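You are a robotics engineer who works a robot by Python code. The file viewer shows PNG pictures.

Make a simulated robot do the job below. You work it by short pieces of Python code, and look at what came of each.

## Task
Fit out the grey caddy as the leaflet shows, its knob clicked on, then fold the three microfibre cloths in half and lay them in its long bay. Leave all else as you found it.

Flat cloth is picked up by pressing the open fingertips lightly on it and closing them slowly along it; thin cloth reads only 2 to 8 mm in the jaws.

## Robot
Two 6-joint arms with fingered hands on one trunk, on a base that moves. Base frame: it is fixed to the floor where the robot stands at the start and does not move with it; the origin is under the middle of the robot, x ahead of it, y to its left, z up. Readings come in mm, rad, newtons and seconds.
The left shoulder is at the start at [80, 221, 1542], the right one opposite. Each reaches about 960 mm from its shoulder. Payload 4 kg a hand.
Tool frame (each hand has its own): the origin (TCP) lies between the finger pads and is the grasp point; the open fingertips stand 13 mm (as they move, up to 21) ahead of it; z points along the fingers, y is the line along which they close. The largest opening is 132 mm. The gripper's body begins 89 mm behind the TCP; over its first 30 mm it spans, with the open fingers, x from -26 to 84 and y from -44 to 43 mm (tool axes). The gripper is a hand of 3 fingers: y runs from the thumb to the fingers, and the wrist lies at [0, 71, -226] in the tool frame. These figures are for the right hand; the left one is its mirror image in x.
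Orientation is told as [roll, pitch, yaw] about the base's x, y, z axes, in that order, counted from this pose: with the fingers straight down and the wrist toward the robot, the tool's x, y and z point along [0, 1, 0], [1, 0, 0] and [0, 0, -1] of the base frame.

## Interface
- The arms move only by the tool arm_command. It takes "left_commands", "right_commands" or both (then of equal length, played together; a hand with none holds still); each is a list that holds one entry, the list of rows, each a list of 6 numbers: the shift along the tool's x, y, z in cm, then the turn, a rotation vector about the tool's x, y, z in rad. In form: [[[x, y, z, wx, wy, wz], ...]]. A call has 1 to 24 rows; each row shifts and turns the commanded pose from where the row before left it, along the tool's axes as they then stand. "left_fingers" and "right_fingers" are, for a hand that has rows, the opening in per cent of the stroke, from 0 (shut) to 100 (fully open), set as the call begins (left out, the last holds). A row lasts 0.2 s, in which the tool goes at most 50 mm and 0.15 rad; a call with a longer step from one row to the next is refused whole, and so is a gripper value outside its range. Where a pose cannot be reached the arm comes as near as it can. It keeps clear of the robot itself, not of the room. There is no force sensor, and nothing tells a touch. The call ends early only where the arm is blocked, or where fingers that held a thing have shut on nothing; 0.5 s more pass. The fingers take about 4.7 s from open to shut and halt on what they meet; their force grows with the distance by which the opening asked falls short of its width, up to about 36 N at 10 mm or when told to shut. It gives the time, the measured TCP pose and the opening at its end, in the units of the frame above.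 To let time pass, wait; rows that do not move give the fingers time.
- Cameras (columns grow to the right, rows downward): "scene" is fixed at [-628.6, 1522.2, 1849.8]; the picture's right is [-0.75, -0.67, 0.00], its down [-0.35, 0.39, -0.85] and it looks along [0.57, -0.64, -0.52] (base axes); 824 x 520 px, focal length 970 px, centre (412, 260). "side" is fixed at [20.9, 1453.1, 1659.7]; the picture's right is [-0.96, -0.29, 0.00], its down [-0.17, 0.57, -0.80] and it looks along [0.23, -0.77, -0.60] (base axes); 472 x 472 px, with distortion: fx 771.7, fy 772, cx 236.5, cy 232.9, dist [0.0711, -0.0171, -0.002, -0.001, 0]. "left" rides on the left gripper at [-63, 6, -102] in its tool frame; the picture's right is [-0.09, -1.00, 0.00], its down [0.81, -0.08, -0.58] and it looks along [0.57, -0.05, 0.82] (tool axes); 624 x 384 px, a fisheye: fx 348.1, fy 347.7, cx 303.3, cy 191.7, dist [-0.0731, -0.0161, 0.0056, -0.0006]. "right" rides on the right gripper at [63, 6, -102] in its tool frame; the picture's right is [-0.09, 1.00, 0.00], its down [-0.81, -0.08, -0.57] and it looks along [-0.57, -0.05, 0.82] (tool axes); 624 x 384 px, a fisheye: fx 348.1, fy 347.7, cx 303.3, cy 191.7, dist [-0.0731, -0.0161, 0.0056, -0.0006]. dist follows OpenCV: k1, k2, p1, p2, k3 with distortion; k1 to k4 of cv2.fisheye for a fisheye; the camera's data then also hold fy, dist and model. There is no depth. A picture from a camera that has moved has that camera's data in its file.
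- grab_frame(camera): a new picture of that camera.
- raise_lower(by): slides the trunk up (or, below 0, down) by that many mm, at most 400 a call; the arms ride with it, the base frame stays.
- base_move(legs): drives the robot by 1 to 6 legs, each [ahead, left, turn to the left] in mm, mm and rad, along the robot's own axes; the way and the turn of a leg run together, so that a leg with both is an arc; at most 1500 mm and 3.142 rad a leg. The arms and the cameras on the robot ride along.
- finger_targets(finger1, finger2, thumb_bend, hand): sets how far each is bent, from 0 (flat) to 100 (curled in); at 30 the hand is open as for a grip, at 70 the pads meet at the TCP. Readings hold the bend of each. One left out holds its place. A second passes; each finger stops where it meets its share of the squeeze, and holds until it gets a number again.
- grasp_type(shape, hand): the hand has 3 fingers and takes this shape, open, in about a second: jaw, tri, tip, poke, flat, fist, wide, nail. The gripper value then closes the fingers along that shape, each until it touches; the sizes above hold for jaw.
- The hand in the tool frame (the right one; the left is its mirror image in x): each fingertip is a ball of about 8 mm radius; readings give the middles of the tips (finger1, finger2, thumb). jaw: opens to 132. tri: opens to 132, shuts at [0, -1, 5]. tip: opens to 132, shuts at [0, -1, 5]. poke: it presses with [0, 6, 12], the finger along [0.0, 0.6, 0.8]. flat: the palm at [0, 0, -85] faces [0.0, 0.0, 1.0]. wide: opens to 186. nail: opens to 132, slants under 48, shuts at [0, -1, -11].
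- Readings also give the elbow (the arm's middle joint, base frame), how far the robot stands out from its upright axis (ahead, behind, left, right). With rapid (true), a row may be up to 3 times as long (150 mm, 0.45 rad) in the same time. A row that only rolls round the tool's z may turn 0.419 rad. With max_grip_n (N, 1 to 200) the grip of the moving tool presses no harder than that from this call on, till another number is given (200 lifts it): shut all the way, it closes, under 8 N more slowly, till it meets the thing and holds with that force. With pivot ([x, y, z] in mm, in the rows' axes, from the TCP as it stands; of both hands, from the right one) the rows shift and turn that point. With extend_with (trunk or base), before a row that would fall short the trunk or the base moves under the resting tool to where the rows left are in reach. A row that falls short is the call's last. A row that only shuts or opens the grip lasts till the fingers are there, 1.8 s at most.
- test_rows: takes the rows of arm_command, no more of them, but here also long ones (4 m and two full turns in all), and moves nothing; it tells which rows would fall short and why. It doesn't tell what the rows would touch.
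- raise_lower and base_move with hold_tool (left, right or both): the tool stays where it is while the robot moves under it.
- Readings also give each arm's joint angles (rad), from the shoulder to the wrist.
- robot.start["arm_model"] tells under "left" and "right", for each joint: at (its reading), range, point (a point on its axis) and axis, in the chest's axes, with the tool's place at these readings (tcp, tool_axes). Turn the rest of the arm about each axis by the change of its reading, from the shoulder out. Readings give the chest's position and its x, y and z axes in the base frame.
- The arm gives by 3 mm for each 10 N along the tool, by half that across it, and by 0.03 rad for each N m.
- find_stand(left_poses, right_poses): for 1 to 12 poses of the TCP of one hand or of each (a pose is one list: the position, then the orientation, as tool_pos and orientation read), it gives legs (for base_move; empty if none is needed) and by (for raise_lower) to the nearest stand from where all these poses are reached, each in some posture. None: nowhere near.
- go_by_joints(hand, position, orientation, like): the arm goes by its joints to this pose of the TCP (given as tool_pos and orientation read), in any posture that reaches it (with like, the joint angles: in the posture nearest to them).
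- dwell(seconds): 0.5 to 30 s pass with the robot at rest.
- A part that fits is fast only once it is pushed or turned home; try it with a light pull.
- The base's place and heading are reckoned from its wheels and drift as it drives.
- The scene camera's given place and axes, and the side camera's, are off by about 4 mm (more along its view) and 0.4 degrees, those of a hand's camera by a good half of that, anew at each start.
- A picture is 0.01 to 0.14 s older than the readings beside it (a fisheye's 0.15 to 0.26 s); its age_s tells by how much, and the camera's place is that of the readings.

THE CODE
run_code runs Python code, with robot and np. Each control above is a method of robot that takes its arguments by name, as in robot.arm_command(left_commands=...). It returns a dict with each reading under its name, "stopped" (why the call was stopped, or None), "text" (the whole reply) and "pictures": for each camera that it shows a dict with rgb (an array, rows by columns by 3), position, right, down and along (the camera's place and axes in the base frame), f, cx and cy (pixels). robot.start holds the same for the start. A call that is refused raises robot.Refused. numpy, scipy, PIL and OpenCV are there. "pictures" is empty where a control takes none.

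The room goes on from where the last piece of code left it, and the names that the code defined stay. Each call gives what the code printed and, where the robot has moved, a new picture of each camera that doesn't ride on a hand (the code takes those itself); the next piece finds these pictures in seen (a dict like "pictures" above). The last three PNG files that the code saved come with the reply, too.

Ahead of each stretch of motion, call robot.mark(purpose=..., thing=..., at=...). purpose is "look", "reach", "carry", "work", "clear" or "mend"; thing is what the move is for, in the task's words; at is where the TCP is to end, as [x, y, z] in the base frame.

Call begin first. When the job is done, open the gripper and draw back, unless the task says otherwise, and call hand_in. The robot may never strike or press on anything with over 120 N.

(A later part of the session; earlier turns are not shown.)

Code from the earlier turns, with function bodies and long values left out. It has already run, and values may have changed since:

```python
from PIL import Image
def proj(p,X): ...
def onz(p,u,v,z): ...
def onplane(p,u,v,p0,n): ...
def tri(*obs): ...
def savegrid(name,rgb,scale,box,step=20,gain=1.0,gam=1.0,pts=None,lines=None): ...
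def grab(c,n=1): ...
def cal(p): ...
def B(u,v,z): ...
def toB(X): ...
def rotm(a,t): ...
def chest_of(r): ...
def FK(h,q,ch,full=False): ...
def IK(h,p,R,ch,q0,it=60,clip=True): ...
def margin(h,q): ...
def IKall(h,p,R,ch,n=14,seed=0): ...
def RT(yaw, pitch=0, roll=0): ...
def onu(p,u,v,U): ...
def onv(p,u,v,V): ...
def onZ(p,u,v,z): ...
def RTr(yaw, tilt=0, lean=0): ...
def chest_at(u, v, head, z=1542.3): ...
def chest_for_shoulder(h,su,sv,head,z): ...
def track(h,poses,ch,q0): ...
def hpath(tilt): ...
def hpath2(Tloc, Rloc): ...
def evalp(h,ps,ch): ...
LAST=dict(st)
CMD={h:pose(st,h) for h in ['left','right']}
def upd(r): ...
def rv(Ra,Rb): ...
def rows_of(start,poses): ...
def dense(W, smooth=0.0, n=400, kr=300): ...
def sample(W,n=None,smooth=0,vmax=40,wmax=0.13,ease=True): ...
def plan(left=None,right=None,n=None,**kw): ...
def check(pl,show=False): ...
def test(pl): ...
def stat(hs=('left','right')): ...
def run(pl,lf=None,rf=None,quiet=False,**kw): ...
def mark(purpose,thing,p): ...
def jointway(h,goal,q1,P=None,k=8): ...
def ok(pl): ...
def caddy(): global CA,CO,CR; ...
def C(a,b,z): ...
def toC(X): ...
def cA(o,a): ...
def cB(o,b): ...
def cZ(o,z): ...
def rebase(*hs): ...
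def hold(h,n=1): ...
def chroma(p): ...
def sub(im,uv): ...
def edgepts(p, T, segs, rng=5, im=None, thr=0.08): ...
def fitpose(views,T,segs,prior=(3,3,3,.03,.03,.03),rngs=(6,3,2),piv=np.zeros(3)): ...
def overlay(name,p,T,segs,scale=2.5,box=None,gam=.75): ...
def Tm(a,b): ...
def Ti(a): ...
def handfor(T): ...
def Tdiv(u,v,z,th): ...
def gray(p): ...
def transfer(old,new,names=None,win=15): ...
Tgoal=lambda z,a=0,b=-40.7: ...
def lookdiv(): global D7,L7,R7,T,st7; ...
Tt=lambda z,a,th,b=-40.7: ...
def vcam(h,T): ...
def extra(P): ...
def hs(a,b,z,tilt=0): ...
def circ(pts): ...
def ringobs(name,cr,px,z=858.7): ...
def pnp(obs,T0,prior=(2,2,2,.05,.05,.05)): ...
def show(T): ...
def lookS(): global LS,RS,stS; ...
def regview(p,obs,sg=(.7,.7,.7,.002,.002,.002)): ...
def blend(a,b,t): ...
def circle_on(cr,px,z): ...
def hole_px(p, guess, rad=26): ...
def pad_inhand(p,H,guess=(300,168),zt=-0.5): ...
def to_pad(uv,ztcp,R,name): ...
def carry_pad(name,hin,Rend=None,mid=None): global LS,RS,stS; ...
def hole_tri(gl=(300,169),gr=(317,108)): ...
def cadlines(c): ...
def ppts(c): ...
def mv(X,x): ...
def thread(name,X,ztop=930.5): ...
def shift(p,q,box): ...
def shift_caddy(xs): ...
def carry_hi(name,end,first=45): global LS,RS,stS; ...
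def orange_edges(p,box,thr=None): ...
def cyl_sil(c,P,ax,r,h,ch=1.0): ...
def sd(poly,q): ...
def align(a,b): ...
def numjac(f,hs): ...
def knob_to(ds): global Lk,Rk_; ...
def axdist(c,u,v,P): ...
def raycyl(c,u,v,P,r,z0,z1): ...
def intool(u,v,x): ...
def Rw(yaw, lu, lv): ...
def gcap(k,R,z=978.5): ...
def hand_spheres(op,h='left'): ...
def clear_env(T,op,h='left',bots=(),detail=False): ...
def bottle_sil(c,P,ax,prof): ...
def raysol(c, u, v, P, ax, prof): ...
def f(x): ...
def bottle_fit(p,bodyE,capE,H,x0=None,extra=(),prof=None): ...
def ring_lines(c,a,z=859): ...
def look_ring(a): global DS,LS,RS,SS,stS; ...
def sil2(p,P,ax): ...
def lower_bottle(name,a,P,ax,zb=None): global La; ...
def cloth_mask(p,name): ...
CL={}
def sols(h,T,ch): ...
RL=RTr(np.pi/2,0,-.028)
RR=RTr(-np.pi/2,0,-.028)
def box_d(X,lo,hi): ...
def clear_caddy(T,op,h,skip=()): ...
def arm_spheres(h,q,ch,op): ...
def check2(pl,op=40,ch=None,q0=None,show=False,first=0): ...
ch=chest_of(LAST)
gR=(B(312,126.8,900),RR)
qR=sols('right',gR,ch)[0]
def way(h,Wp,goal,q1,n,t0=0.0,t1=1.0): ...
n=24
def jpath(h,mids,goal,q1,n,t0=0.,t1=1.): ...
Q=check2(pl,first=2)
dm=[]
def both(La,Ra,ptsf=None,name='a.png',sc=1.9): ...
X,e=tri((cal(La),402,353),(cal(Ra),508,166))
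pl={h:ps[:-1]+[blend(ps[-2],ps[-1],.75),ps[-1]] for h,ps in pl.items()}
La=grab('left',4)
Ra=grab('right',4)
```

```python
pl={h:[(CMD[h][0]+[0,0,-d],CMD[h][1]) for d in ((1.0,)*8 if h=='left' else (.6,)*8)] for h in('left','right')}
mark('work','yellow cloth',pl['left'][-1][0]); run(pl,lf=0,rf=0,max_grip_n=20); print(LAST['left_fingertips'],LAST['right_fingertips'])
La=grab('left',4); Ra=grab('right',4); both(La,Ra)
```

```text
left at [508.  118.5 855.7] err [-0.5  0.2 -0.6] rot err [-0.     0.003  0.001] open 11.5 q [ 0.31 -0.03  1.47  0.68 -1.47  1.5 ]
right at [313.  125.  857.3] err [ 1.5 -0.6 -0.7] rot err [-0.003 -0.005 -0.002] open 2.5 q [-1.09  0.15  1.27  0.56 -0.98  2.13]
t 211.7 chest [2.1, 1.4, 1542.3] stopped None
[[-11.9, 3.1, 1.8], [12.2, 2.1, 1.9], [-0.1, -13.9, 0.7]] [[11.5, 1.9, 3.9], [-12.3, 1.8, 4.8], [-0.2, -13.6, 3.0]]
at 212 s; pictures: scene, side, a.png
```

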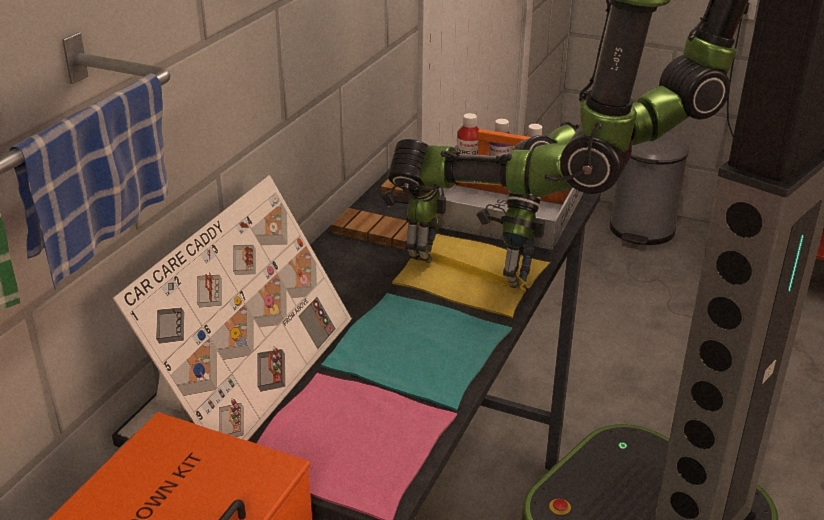

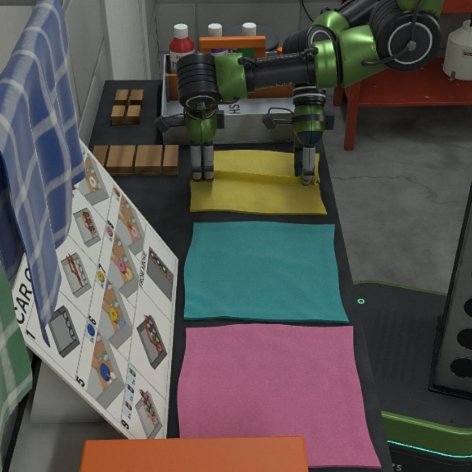

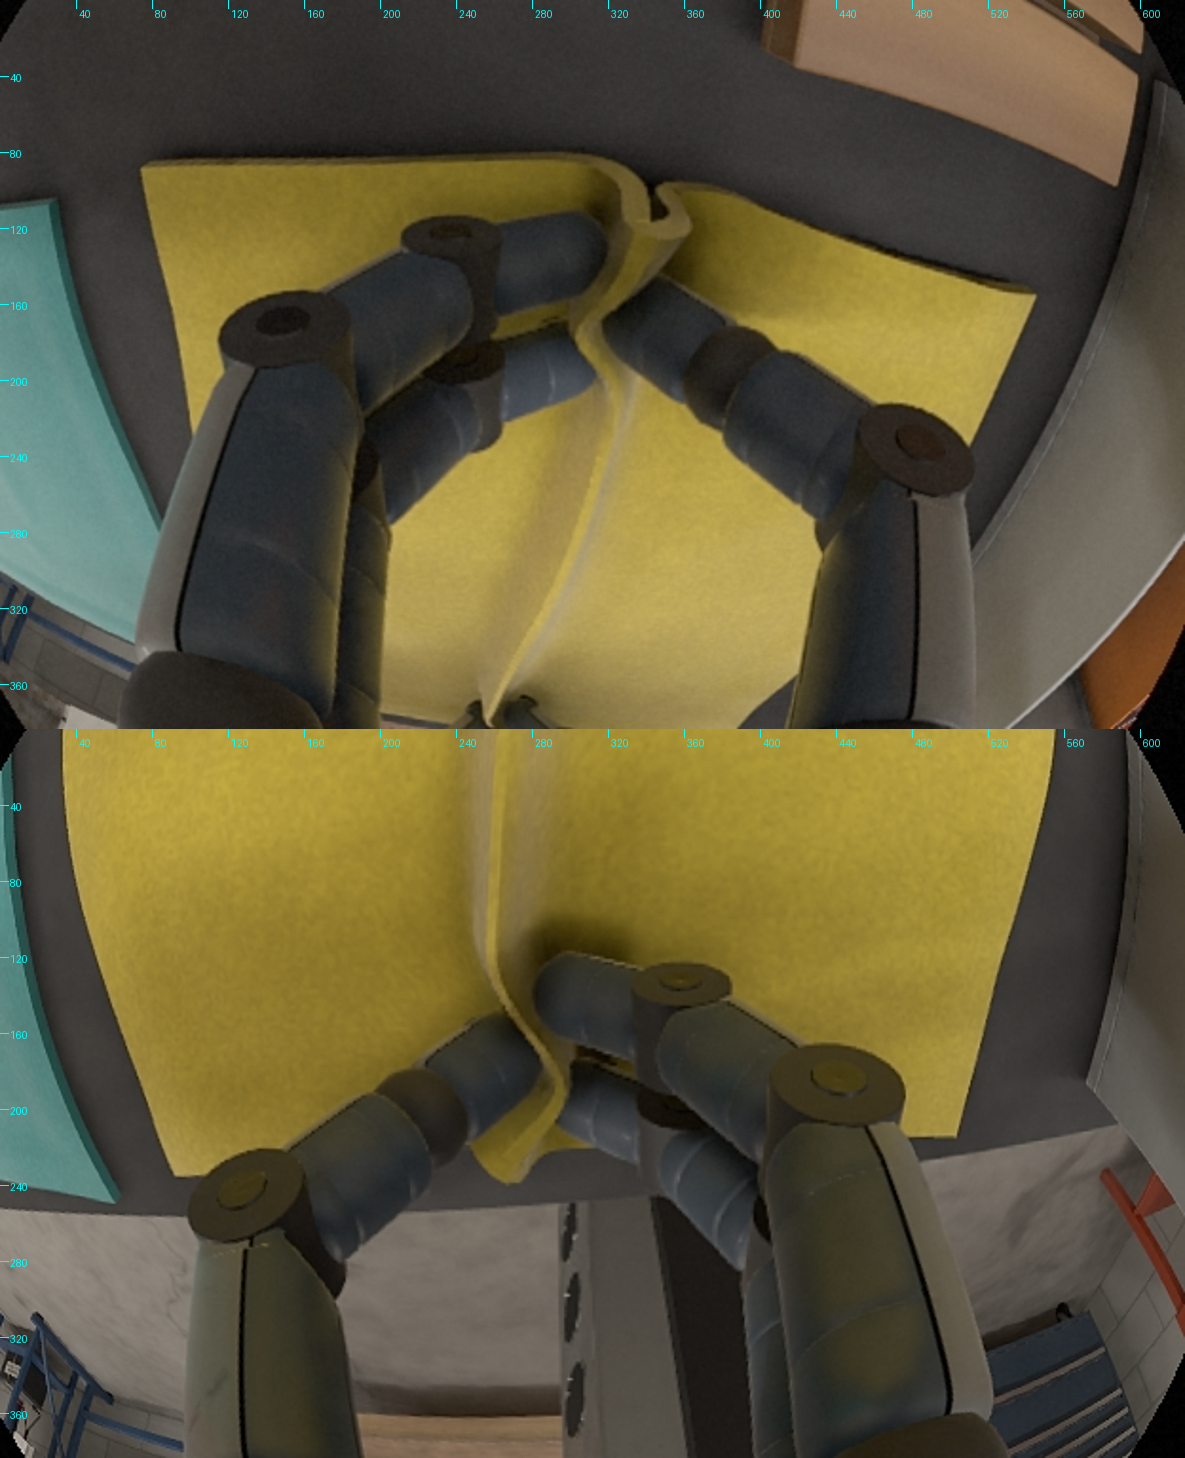

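```python
RLc=RTr(np.pi/2+CA,0,-.028); RRc=RTr(-np.pi/2+CA,0,-.028); PO=np.array([0,-5.6,0]); HS=97.7
def pair(a,b,z,lean=0.,hs=None):
    hs=HS if hs is None else hs; Q=rotm(CR[:,0],-lean)
    l,r=Q@RLc,Q@RRc
    return (C(a+hs,b,z)-l@PO,l),(C(a-hs,b,z)-r@PO,r)
def plan2(Ws,**kw):
    ps=[pair(*w) for w in Ws]; return plan(left=[p[0] for p in ps],right=[p[1] for p in ps],**kw)
print(toC(CMD['left'][0]+CMD['left'][1]@PO),toC(CMD['right'][0]+CMD['right'][1]@PO))
pl=plan2([(-22,292,900),(-16,270,960),(-8,235,995)],smooth=20,vmax=26); check2(pl,op=5)
if ok(pl):
    mark('carry','yellow cloth',pair(0,15,885)[0][0]); run(pl)
    La=grab('left',4); Ra=grab('right',4); both(La,Ra)
    Sm=grab('scene',6); savegrid('b.png',Sm['rgb'],5,(380,130,620,330),gam=.75)
```

```text
[ 75.431 284.335 856.143] [-120.91   308.862  857.843]
arm-arm 36 at row 4 of 8
left margin 0.33 max dq 0.08 end [ 0.18  0.01  1.83  0.66 -1.68  1.87] {} wall/leaf 146
right margin 0.55 max dq 0.10 end [-0.92  0.04  1.79  0.56 -1.45  2.18] {} wall/leaf 296
left at [523.5  69.  994.7] err [-0.6 -0.4 -0.5] rot err [-0.     0.005 -0.003] open 11.2 q [ 0.18  0.    1.84  0.67 -1.69  1.87]
right at [329.1  52.2 994.3] err [-0.  -0.  -0.9] rot err [ 0.    -0.003  0.   ] open 2.2 q [-0.92  0.04  1.8   0.55 -1.45  2.18]
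t 213.9 chest [2.4, 1.2, 1542.3] stopped None
at 216 s; pictures: scene, side, a.png, b.png
```

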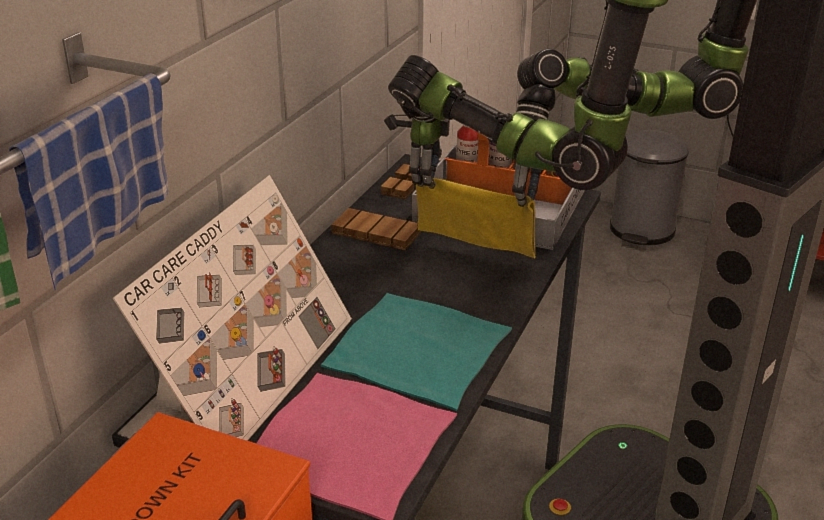

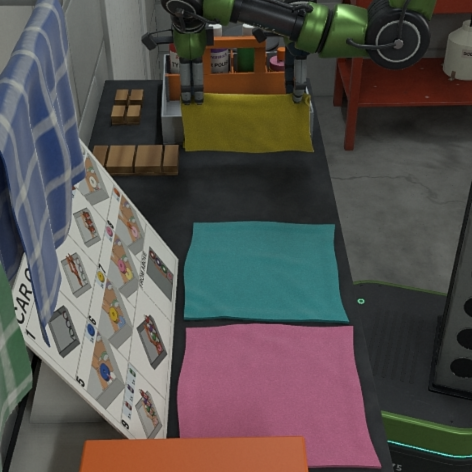

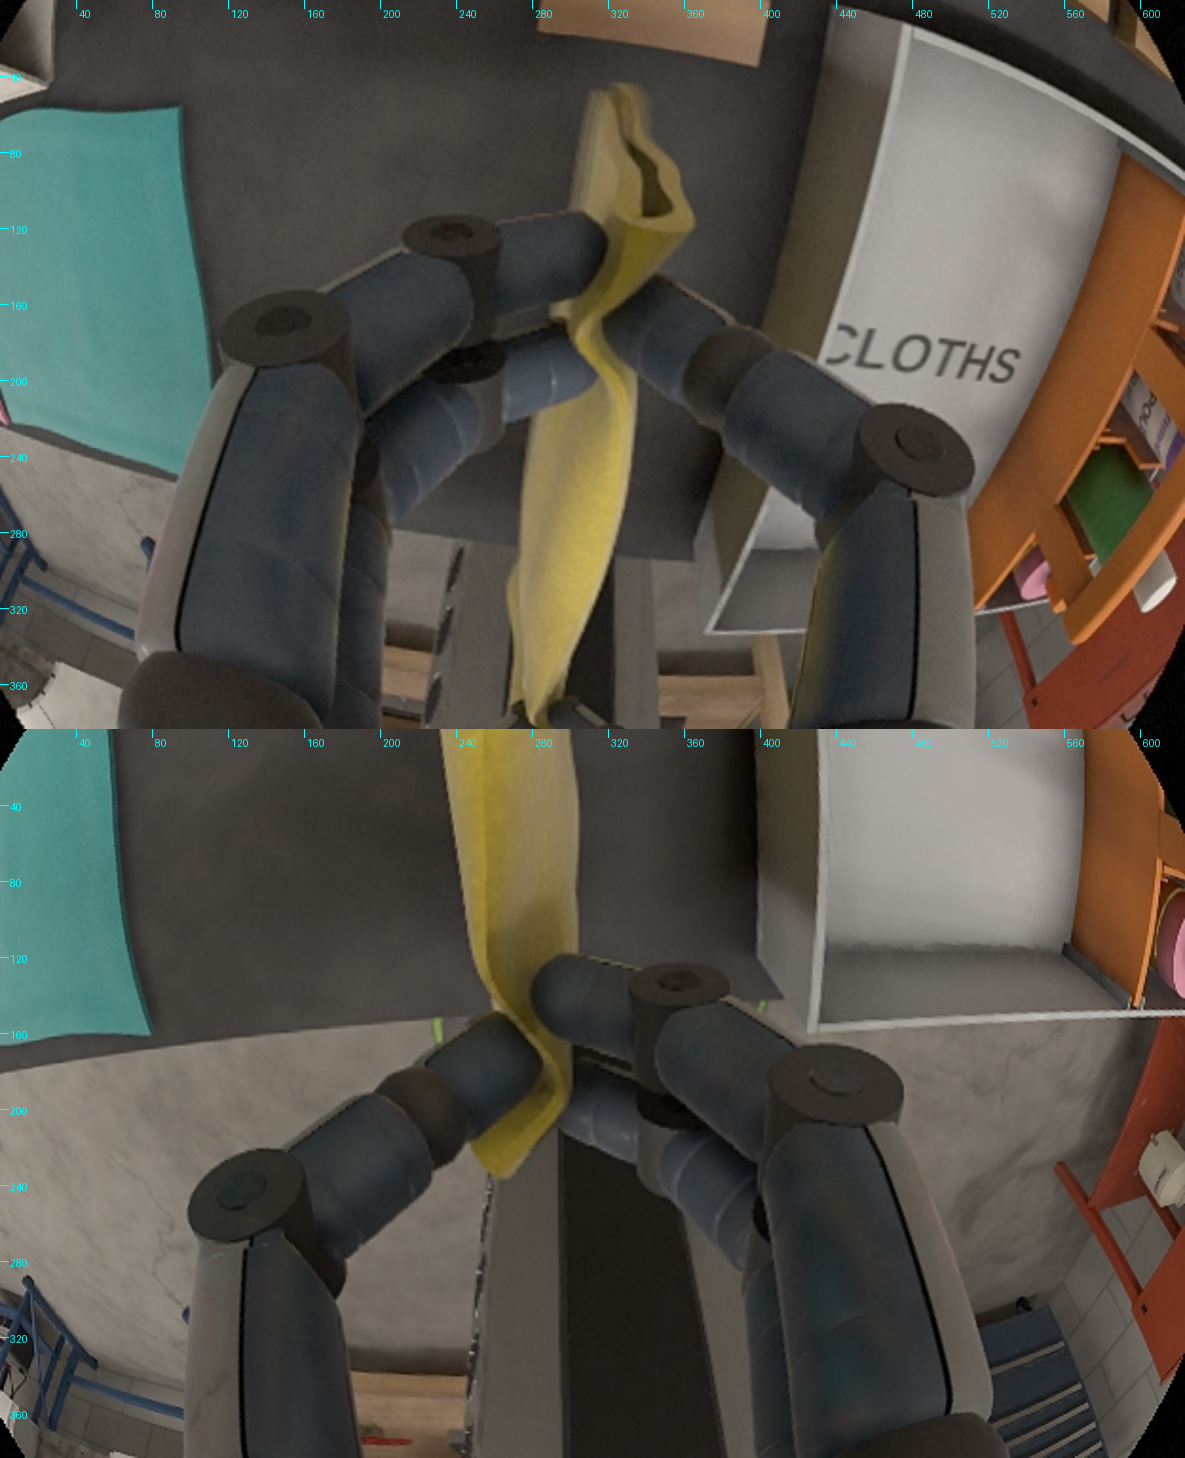

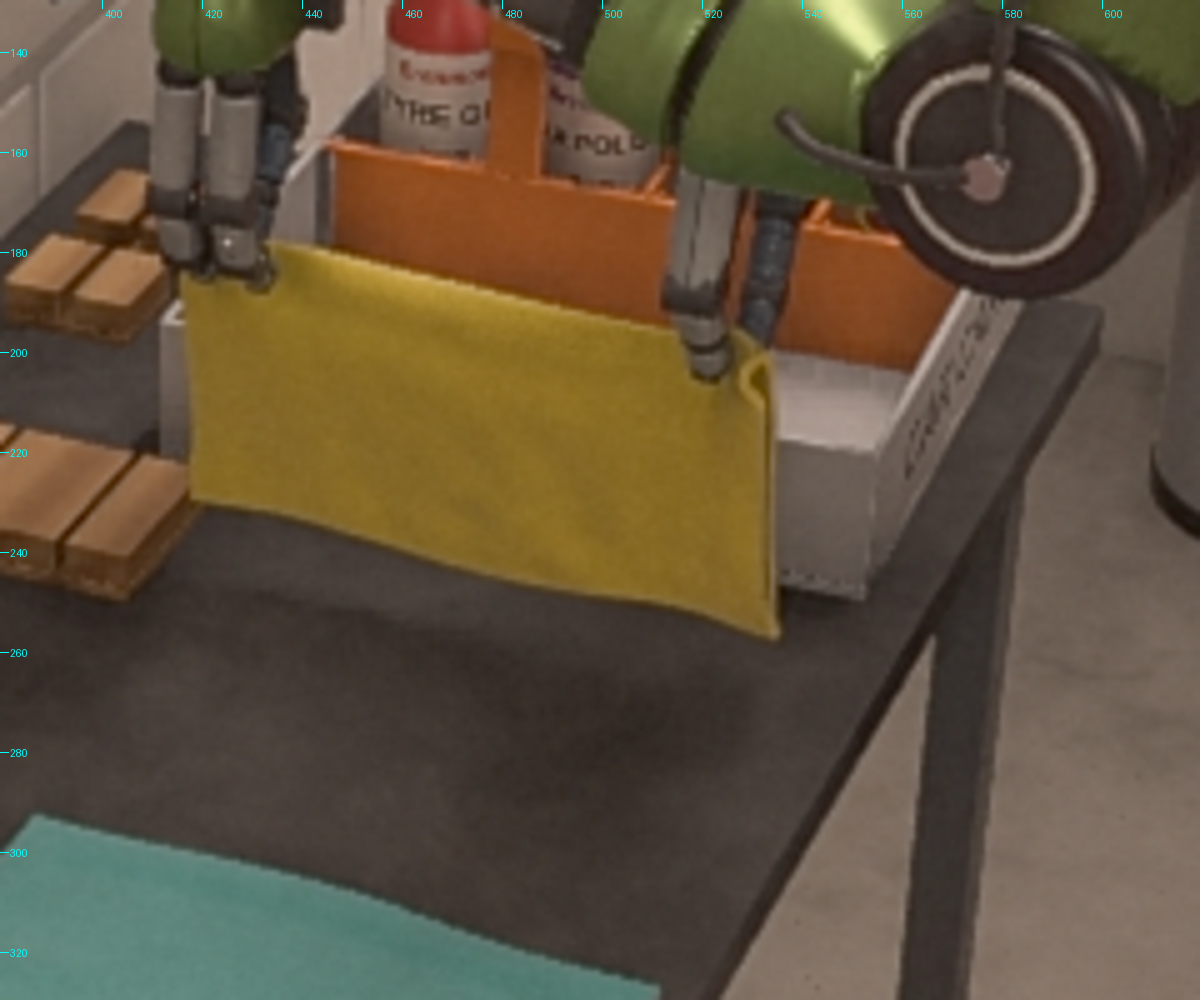

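```python
Sm=grab('scene',6); Dm=grab('side',6)
print([toC(onplane(cal(Sm),u,v,C(0,237,0),CR[:,1])).round(0) for u,v in[(418,229.3),(470,243),(535,257),(470,184.5)]])
for ln in (0,.1,.2,.3):
    for z in (870,878,886):
        row=[]
        for b in (0,5,10,15,20):
            l,r_=pair(0,b,z,ln); cl_={**{'L'+k:v for k,v in clear_caddy(l,26,'left').items()},**{'R'+k:v for k,v in clear_caddy(r_,26,'right').items()}}; k=min(cl_,key=cl_.get); row.append('%d:%s %.0f'%(b,k,cl_[k]))
        print(ln,z,row)
print(toB(pair(0,0,880,.2)[0][1][:,2]))
```

```text
[array([107., 237., 880.]), array([ -5., 237., 872.]), array([-139.,  237.,  869.]), array([   0.,  237., 1002.])]
0 870 ['0:Ldiv -11', '5:Rdiv -11', '10:Rdiv -10', '15:Rdiv -5', '20:Rdiv -1']
0 878 ['0:Rdiv -10', '5:Rdiv -10', '10:Rdiv -6', '15:Rdiv -3', '20:Rdiv 1']
0 886 ['0:Rdiv -10', '5:Rdiv -7', '10:Rdiv -5', '15:Rdiv -0', '20:Rpost1 3']
0.1 870 ['0:Ldiv -11', '5:Rdiv -9', '10:Rdiv -6', '15:Rdiv -1', '20:Rdiv 4']
0.1 878 ['0:Rdiv -10', '5:Rdiv -8', '10:Rdiv -3', '15:Rdiv 2', '20:Rpost1 5']
0.1 886 ['0:Rdiv -10', '5:Rdiv -5', '10:Rdiv -0', '15:Rpost1 3', '20:Rpost1 5']
0.2 870 ['0:Rdiv -10', '5:Rdiv -5', '10:Rdiv -0', '15:Rdiv 4', '20:Rpost1 8']
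0.2 878 ['0:Rdiv -8', '5:Rdiv -4', '10:Rdiv 1', '15:Rpost1 5', '20:Rpost1 8']
0.2 886 ['0:Rdiv -8', '5:Rdiv -3', '10:Rdiv 2', '15:Rpost1 5', '20:Rpost1 8']
0.3 870 ['0:Rdiv -6', '5:Rdiv -1', '10:Rdiv 4', '15:Rdiv 9', '20:Rpost1 13']
0.3 878 ['0:Rdiv -5', '5:Rdiv -0', '10:Rdiv 5', '15:Rpost1 9', '20:Rpost1 13']
0.3 886 ['0:Rdiv -4', '5:Rdiv 0', '10:Rdiv 5', '15:Rpost1 9', '20:Rpost1 13']
[ 0.005 -0.171 -0.985]
at 217 s; pictures: none, as the robot has not moved
```

```python
def lay_path(dz=0,start=[]):
    return start+[(-2,150,1034),(0,132,1012+dz*.5),(0,120,973+dz,.02),(0,100,960+dz,.06),(0,73,932+dz,.12),(0,44,902+dz,.2),(0,15,878+dz,.25)]
pl=plan2(lay_path(0,[(-5,195,1028)]),smooth=14,vmax=20); Q=check2(pl,op=8); print(len(pl['left']))
if ok(pl):
    mark('carry','yellow cloth',pl['left'][-1][0]); run(pl)
    La=grab('left',4); Ra=grab('right',4); both(La,Ra)
    Dm=grab('side',6); savegrid('b.png',Dm['rgb'],6,(150,40,330,160),gam=.75)
```

```text
arm-arm 41 at row 0 of 17
left margin 0.31 max dq 0.08 end [-0.19  0.22  1.15  0.92 -1.03  1.75] {'wallB': 30, 'div': 18, 'bar': 29, 'post2': 21} wall/leaf 132
right margin 0.35 max dq 0.05 end [-0.5  -0.09  1.63  0.42 -1.48  1.69] {'wallF': 31, 'div': 13, 'bar': 18, 'post1': 10, 'knob': 39} wall/leaf 327
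17
left at [ 537.8 -150.5  875.7] err [-1.1 -0.1 -1.1] rot err [ 0.002  0.004 -0.   ] open 10.5 q [-0.19  0.21  1.17  0.92 -1.03  1.75]
right at [ 344.2 -168.   879.1] err [ 0.3 -0.8 -0.4] rot err [-0.003 -0.004 -0.001] open 2.5 q [-0.5  -0.1   1.64  0.41 -1.48  1.7 ]
t 220.9 chest [2.9, 0.1, 1542.3] stopped None
at 221 s; pictures: scene, side, a.png, b.png
```

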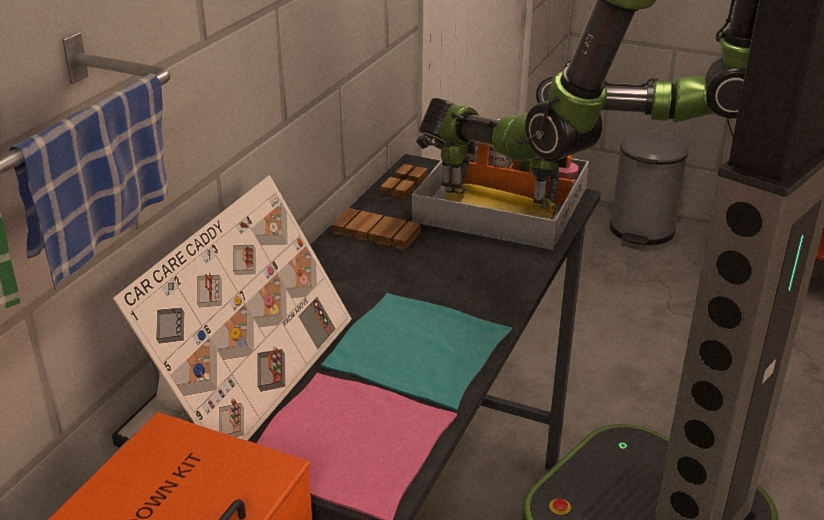

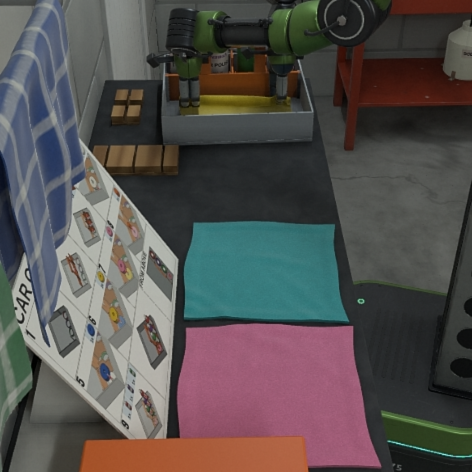

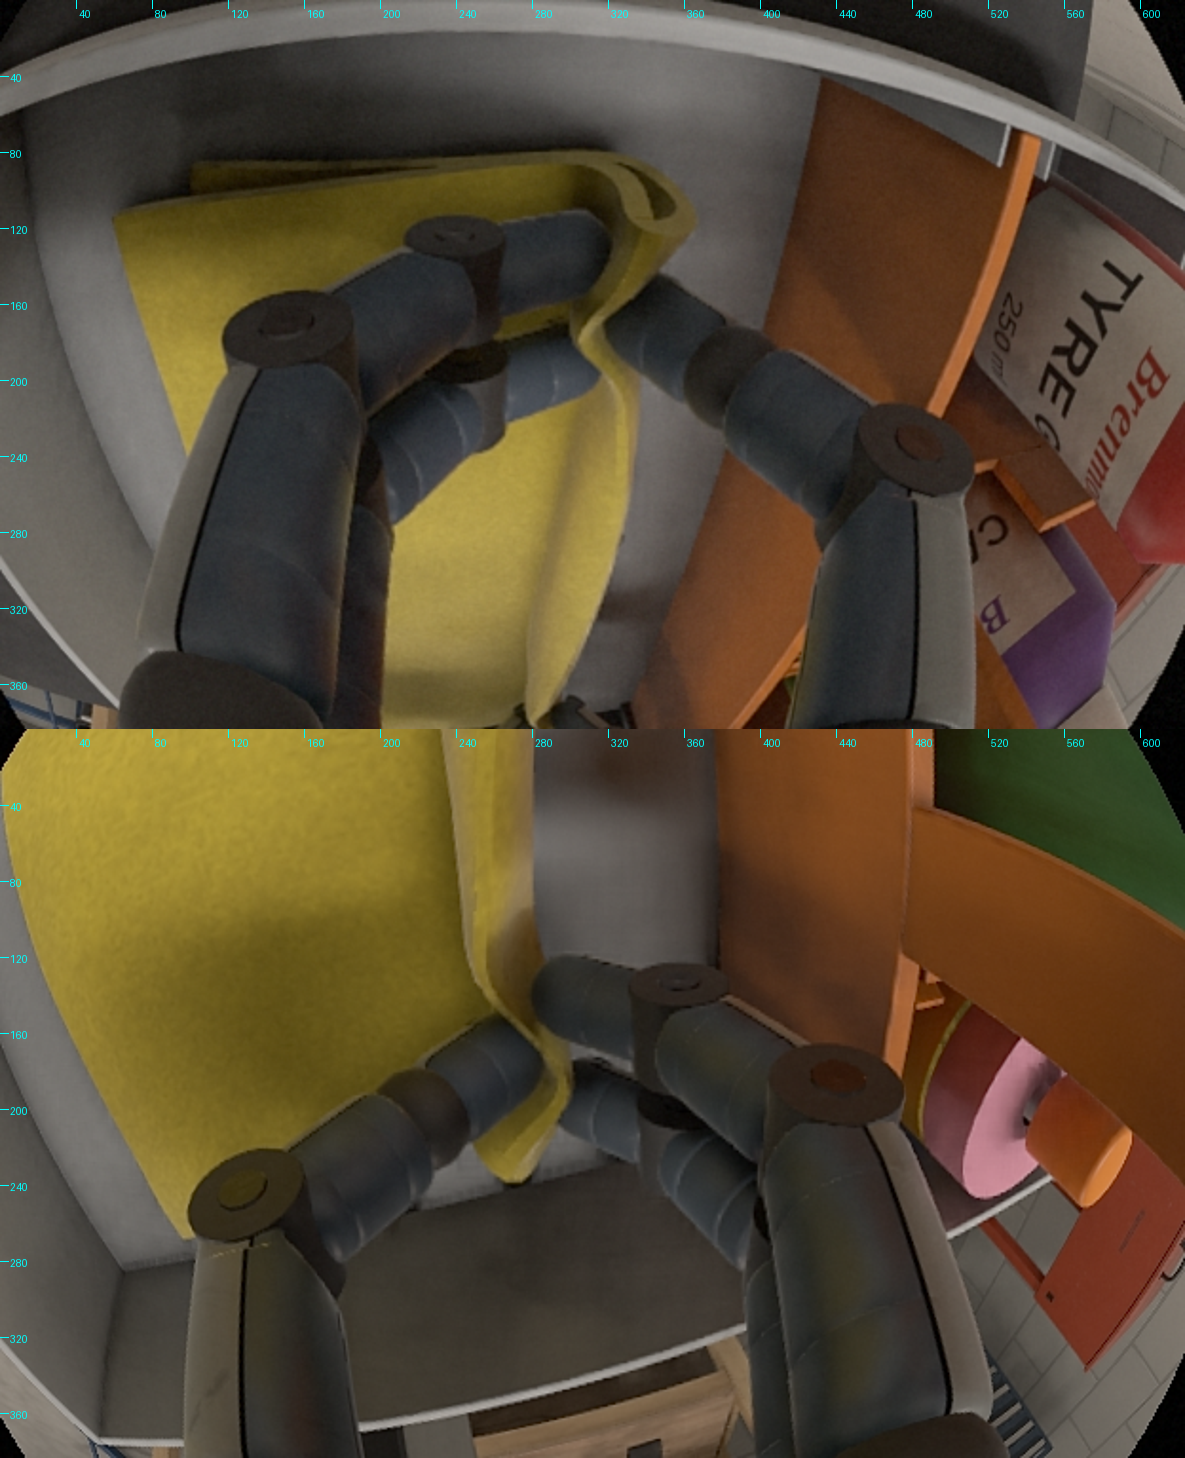

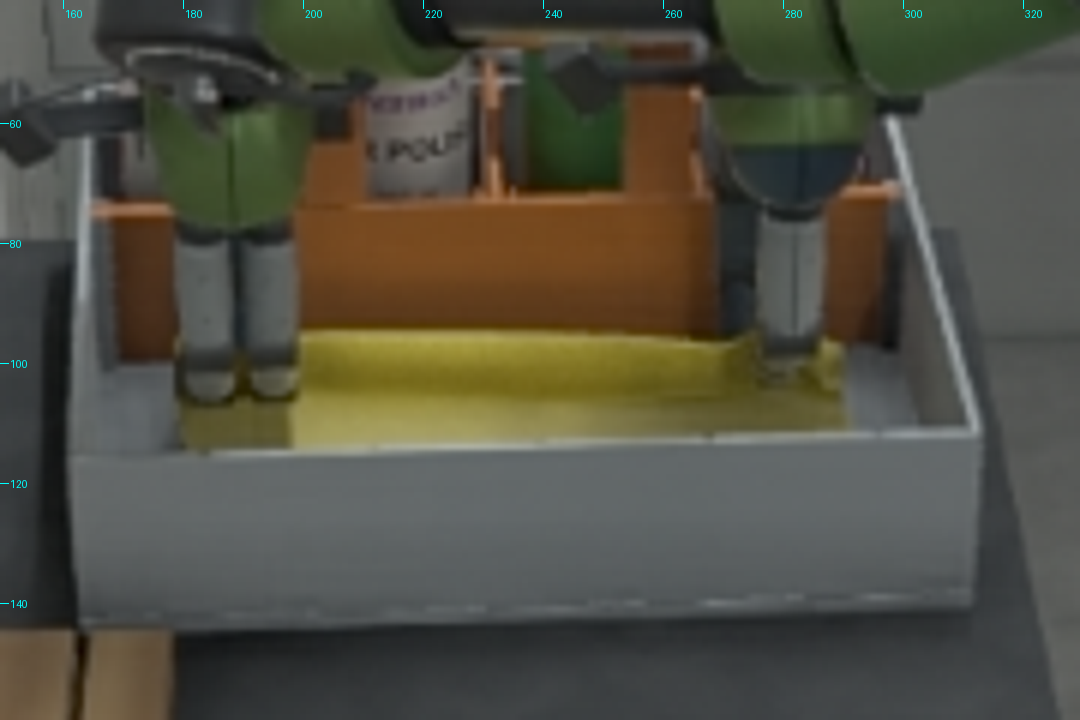

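```python
c=cal(La); print('top corner',toC(onz(c,60,113,856)).round(1),'bottom corner',toC(onz(c,101,87,852.5)).round(1),'floor corner',toC(onz(c,14,130,849)).round(1), 'top edge',toC(onz(c,96,235,856)).round(1))
c=cal(Ra); print('top',[toC(onz(c,u,v,856)).round(1) for u,v in[(2,40),(30,140),(96,267)]],'floor corner',toC(onz(c,64,284,849)).round(1))
savegrid('a.png',La['rgb'],4,(20,40,400,260),gam=.65)
```

```text
top corner [115.7 116.3 856. ] bottom corner [122.5  96.7 852.5] floor corner [109.5 151.2 849. ] top edge [ 52.4 114.4 856. ]
top [array([-14.6, 116.4, 856. ]), array([-63.1, 113.5, 856. ]), array([-135.5,  110.8,  856. ])] floor corner [-149.  145.  849.]
at 221 s; pictures: a.png
```

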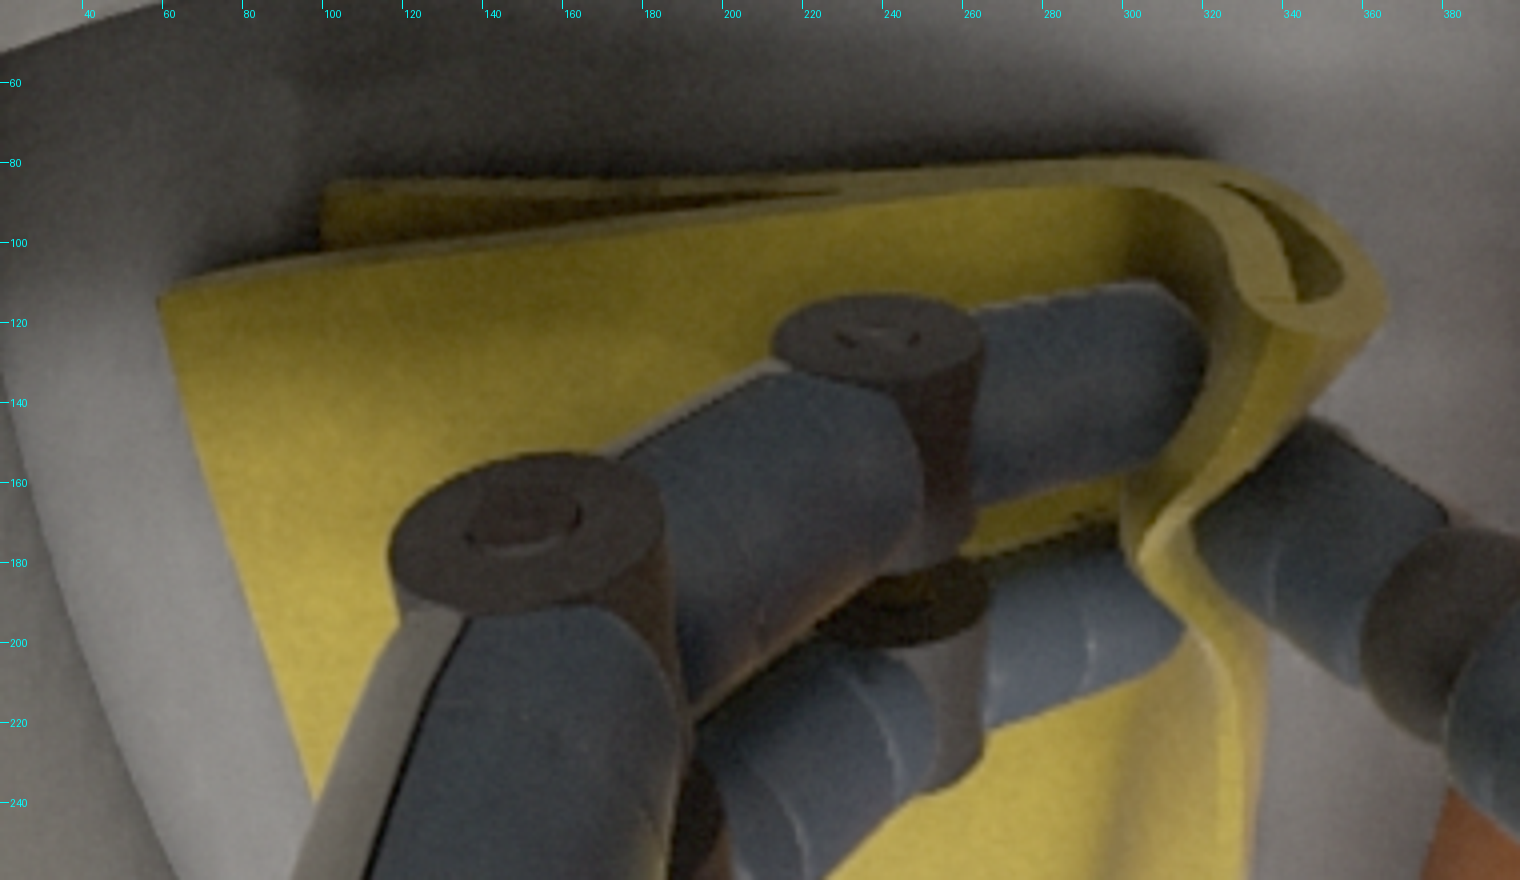

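```python
mark('clear','yellow cloth',pair(0,60,950,.1)[0][0])
run({h:[CMD[h]] for h in('left','right')},lf=20,rf=20,quiet=True); print(LAST['left_opening'],LAST['right_opening'])
pl=plan2([(0,19,905,.24),(0,45,945,.12),(-5,95,965,0)],smooth=15,vmax=30); check2(pl,op=27)
run(pl)
La=grab('left',4); Ra=grab('right',4); both(La,Ra)
```

```text
27.5 26.5
arm-arm 80 at row 2 of 6
left margin 0.60 max dq 0.12 end [-0.14  0.13  1.6   0.59 -1.41  2.06] {'wallB': 31, 'div': 18, 'bar': 20, 'post2': 19, 'bodies': 39} wall/leaf 132
right margin 0.39 max dq 0.07 end [-0.56 -0.1   1.86  0.65 -1.59  1.85] {'wallF': 32, 'div': 12, 'bar': 8, 'post1': 8, 'knob': 36} wall/leaf 327
left at [530.9 -70.7 964.3] err [-0.5 -0.3 -0.9] rot err [-0.002  0.007 -0.001] open 27.0 q [-0.14  0.12  1.61  0.59 -1.41  2.06]
right at [336.5 -87.5 964.8] err [ 0.   0.1 -0.4] rot err [-0.003 -0.004 -0.003] open 25.8 q [-0.57 -0.11  1.87  0.65 -1.58  1.86]
t 224.0 chest [2.8, 0.1, 1542.3] stopped None
at 224 s; pictures: scene, side, a.png
```

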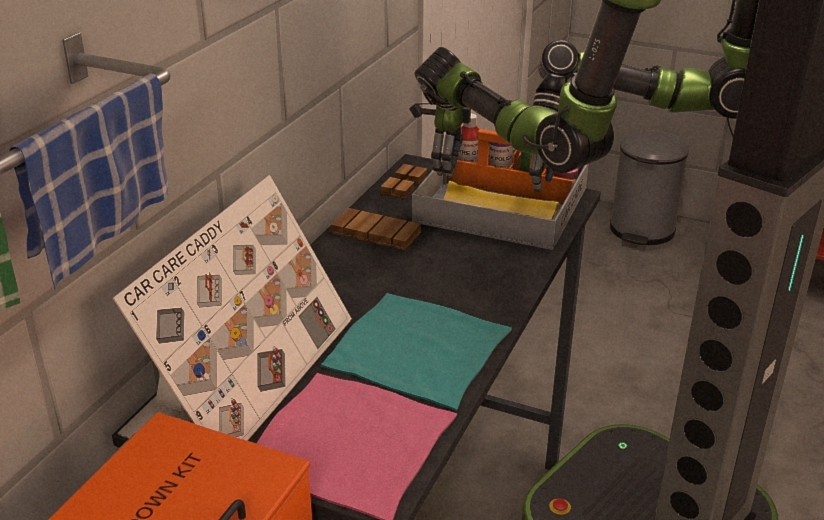

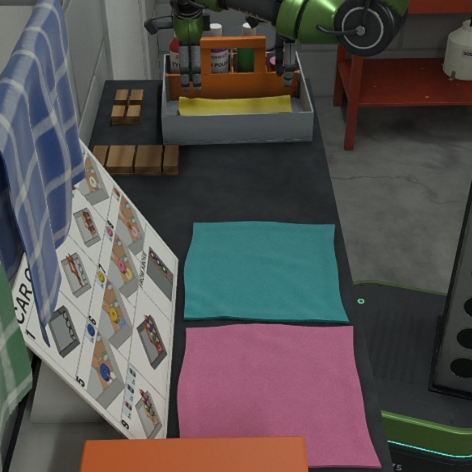

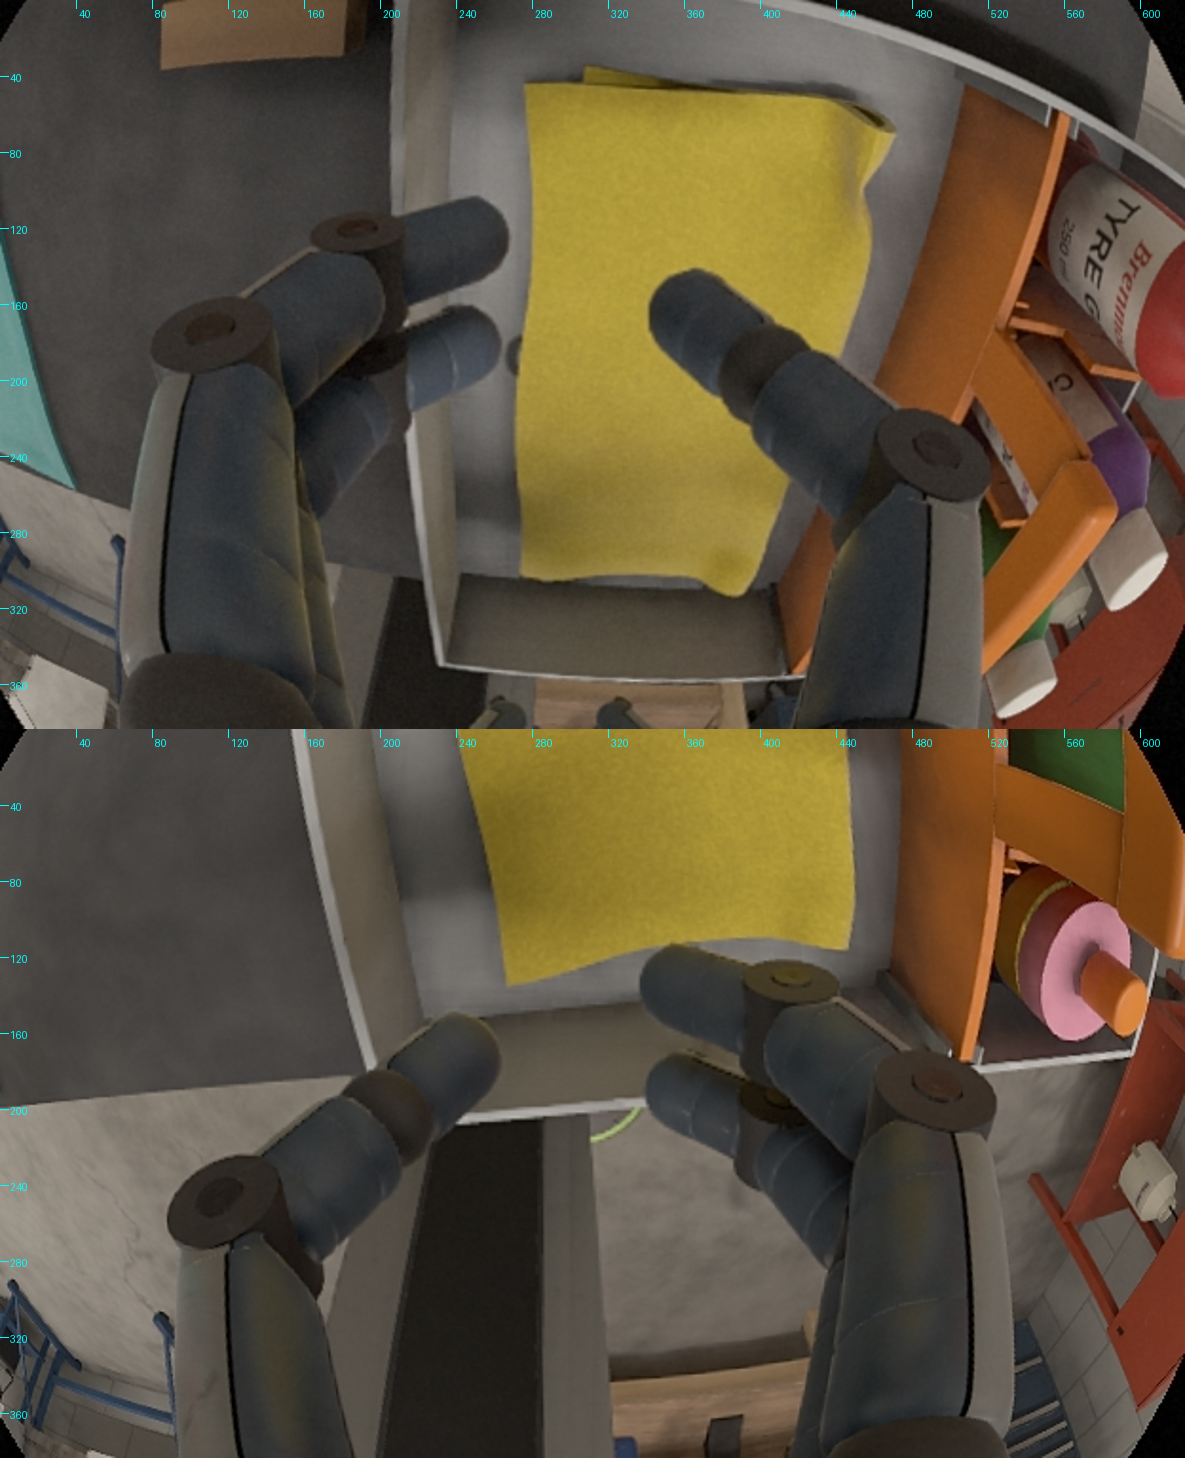

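```python
Dm=grab('side',8); Sm=grab('scene',8); LYb,RYb=La,Ra
X,e=tri((cal(La),470,69),(cal(Dm),178.5,98)); print('far fold corner',toC(X).round(1),e)
X,e=tri((cal(La),390,313),(cal(Ra),446,115)); print('near fold corner',toC(X).round(1),e)
X,e=tri((cal(La),275,303),(cal(Ra),267,134)); print('near free corner',toC(X).round(1),e)
print([toC(onz(cal(La),u,v,z)).round(1) for u,v,z in[(276,44,858),(308,35,852.5)]])
q0={h:np.array(LAST[h+'_joint angles']) for h in('left','right')}
def evalstand(bu,bv,hd,z,poses,q0):
    ch=chest_at(bu,bv,hd,z); out=[]; q=dict(q0)
    for l,r in poses:
        for h,T in(('left',l),('right',r)):
            q[h],e=IK(h,*T,ch,q[h],60,clip=False)
            if e>1: return None
        a,b=arm_spheres('left',q['left'],ch,40),arm_spheres('right',q['right'],ch,40)
        out.append((round(margin('left',q['left']),2),round(margin('right',q['right']),2),round((np.linalg.norm(a[:,None,:3]-b[None,:,:3],axis=2)-a[:,None,3]-b[None,:,3]).min()),round(min(q['left'][1],q['right'][1]),2)))
    return out
def pinch(vl,vr,z,ul=510,ur=315): return (B(ul,vl,z),RL),(B(ur,vr,z),RR)
PL=[pair(0,150,1040),pair(0,120,980),pair(0,15,885,.25)]
for bv in (60,100,130,160,200,250):
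    for z in (1542,1500):
        print(bv,z,'teal',evalstand(0,bv,0,z,[pinch(389,398,950),pinch(389,398,857)],q0),'bay',evalstand(0,bv,0,z,PL,q0))
```

```text
far fold corner [121.4   4.4 875.2] [0.6, 0.6]
near fold corner [-123.5   -5.4  872.4] [1.4, 1.4]
near free corner [-134.2  111.4  858.6] [0.4, 0.4]
[array([113.5, 122.4, 858. ]), array([120. , 103.7, 852.5])]
60 1542 teal None bay [(np.float64(0.43), np.float64(0.23), 80, np.float64(-0.07)), (np.float64(0.61), np.float64(0.32), 80, np.float64(-0.11)), (np.float64(1.02), np.float64(0.44), 80, np.float64(-0.12))]
60 1500 teal None bay [(np.float64(0.33), np.float64(0.14), 72, np.float64(-0.02)), (np.float64(0.51), np.float64(0.23), 80, np.float64(-0.09)), (np.float64(0.98), np.float64(0.33), 80, np.float64(-0.13))]
100 1542 teal None bay [(np.float64(0.48), np.float64(0.17), 80, np.float64(-0.08)), (np.float64(0.67), np.float64(0.25), 80, np.float64(-0.12)), (np.float64(0.89), np.float64(0.39), 80, np.float64(-0.11))]
100 1500 teal [(np.float64(-0.03), np.float64(0.52), -85, np.float64(0.06)), (np.float64(0.18), np.float64(0.56), -60, np.float64(0.06))] bay [(np.float64(0.38), np.float64(0.07), 80, np.float64(-0.04)), (np.float64(0.56), np.float64(0.15), 80, np.float64(-0.1)), (np.float64(1.04), np.float64(0.28), 80, np.float64(-0.12))]
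130 1542 teal [(np.float64(0.1), np.float64(0.59), -58, np.float64(0.02)), (np.float64(0.32), np.float64(0.59), -30, np.float64(0.05))] bay [(np.float64(0.52), np.float64(0.11), 80, np.float64(-0.09)), (np.float64(0.71), np.float64(0.19), 80, np.float64(-0.12)), (np.float64(0.76), np.float64(0.35), 80, np.float64(-0.1))]
130 1500 teal [(np.float64(0.01), np.float64(0.53), -71, np.float64(0.03)), (np.float64(0.22), np.float64(0.59), -49, np.float64(0.02))] bay [(np.float64(0.42), np.float64(0.02), 80, np.float64(-0.05)), (np.float64(0.61), np.float64(0.1), 80, np.float64(-0.1)), (np.float64(0.98), np.float64(0.24), 80, np.float64(-0.11))]
160 1542 teal [(np.float64(0.14), np.float64(0.61), -47, np.float64(-0.01)), (np.float64(0.36), np.float64(0.62), -21, np.float64(0.02))] bay [(np.float64(0.56), np.float64(0.06), 80, np.float64(-0.09)), (np.float64(0.75), np.float64(0.14), 80, np.float64(-0.11)), (np.float64(0.59), np.float64(0.32), 80, np.float64(-0.08))]
160 1500 teal [(np.float64(0.05), np.float64(0.55), -55, np.float64(0.0)), (np.float64(0.26), np.float64(0.62), -36, np.float64(-0.0))] bay [(np.float64(0.46), np.float64(-0.04), 80, np.float64(-0.05)), (np.float64(0.65), np.float64(0.04), 80, np.float64(-0.09)), (np.float64(0.86), np.float64(0.21), 80, np.float64(-0.09))]
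200 1542 teal [(np.float64(0.21), np.float64(0.64), -28, np.float64(-0.03)), (np.float64(0.42), np.float64(0.67), -4, np.float64(-0.01))] bay None
200 1500 teal [(np.float64(0.11), np.float64(0.58), -38, np.float64(-0.02)), (np.float64(0.32), np.float64(0.67), -15, np.float64(-0.03))] bay [(np.float64(0.52), np.float64(-0.11), 80, np.float64(-0.03)), (np.float64(0.66), np.float64(-0.03), 80, np.float64(-0.07)), (np.float64(0.63), np.float64(0.17), 80, np.float64(-0.05))]
250 1542 teal [(np.float64(0.29), np.float64(0.69), -1, np.float64(-0.05)), (np.float64(0.51), np.float64(0.74), 21, np.float64(-0.02))] bay None
250 1500 teal [(np.float64(0.2), np.float64(0.63), -15, np.float64(-0.04)), (np.float64(0.41), np.float64(0.74), 12, np.float64(-0.04))] bay None
at 224 s; pictures: none, as the robot has not moved
```

```python
X,e=tri((cal(Sm),622.5,445),(cal(Dm),360.5,301)); print('LED',X.round(0),toB(X).round(0),e); zb=X[2]
c=cal(Sm); ol=[(523,510),(527,487),(545,466),(590,433),(612,425),(640,425),(668,438),(757,485),(776,510)]
print([onz(c,u,v,zb)[:2].round(0).tolist() for u,v in ol]); print([toB(onz(c,u,v,zb))[:2].round(0).tolist() for u,v in ol])
c=cal(Dm); print([onz(c,u,v,zb)[:2].round(0).tolist() for u,v in[(355,283),(385,282),(410,290),(385,405),(420,412),(470,412)]])
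print('right leg foot',toB(onz(cal(Sm),551,468,0)).round(0),'right front corner',toB(onz(cal(Sm),599,191,843)).round(0))
print('front edge',[toB(onz(cal(Dm),u,v,843)).round(0) for u,v in[(340,230),(365,350),(385,440),(392,470)]])
savegrid('a.png',Dm['rgb'],4,(270,250,472,472),gam=.6)
savegrid('b.png',Sm['rgb'],3,(0,380,470,520),gam=.6)
for bu,bv,hd in[(0,500,0),(0,540,0),(0,580,0),(-40,540,0),(-40,580,0),(-40,620,0),(0,520,-.15),(0,560,-.15),(-30,560,-.15)]:
    print(bu,bv,hd,[tuple(map(float,o)) for o in evalstand(bu,bv,hd,1542,[pinch(657,662,960),pinch(657,662,857)],q0) or []])
```

```text
LED [ 152. -131.  260.] [ 103. -172.  260.] [0.4, 0.4]
[[206.0, 200.0], [241.0, 136.0], [250.0, 52.0], [234.0, -116.0], [209.0, -177.0], [158.0, -223.0], [83.0, -227.0], [-148.0, -220.0], [-213.0, -175.0]]
[[259.0, 125.0], [272.0, 53.0], [254.0, -29.0], [186.0, -184.0], [143.0, -234.0], [80.0, -262.0], [7.0, -241.0], [-210.0, -162.0], [-257.0, -99.0]]
[[179.0, -200.0], [100.0, -228.0], [30.0, -214.0], [39.0, 210.0], [-41.0, 207.0], [-149.0, 173.0]]
right leg foot [ 297. -302.    0.] right front corner [ 259. -320.  843.]
front edge [array([265., 285., 843.]), array([268., 578., 843.]), array([269., 739., 843.]), array([268., 784., 843.])]
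0 500 0 [(0.24, 0.66, -9.0, -0.04), (0.48, 0.72, 15.0, -0.02)]
0 540 0 [(0.31, 0.71, 10.0, -0.05), (0.54, 0.79, 35.0, -0.02)]
0 580 0 [(0.37, 0.7, 27.0, -0.04), (0.61, 0.86, 52.0, -0.02)]
-40 540 0 [(0.31, 0.74, 11.0, 0.06), (0.56, 0.85, 35.0, 0.09)]
-40 580 0 [(0.38, 0.69, 27.0, 0.06), (0.62, 0.92, 51.0, 0.09)]
-40 620 0 [(0.44, 0.63, 41.0, 0.07), (0.68, 0.89, 66.0, 0.09)]
0 520 -0.15 [(0.22, 0.66, -13.0, -0.11), (0.46, 0.66, 11.0, -0.09)]
0 560 -0.15 [(0.3, 0.71, 7.0, -0.12), (0.53, 0.73, 33.0, -0.09)]
-30 560 -0.15 [(0.3, 0.71, 8.0, -0.04), (0.54, 0.77, 33.0, -0.01)]
at 224 s; pictures: a.png, b.png
```

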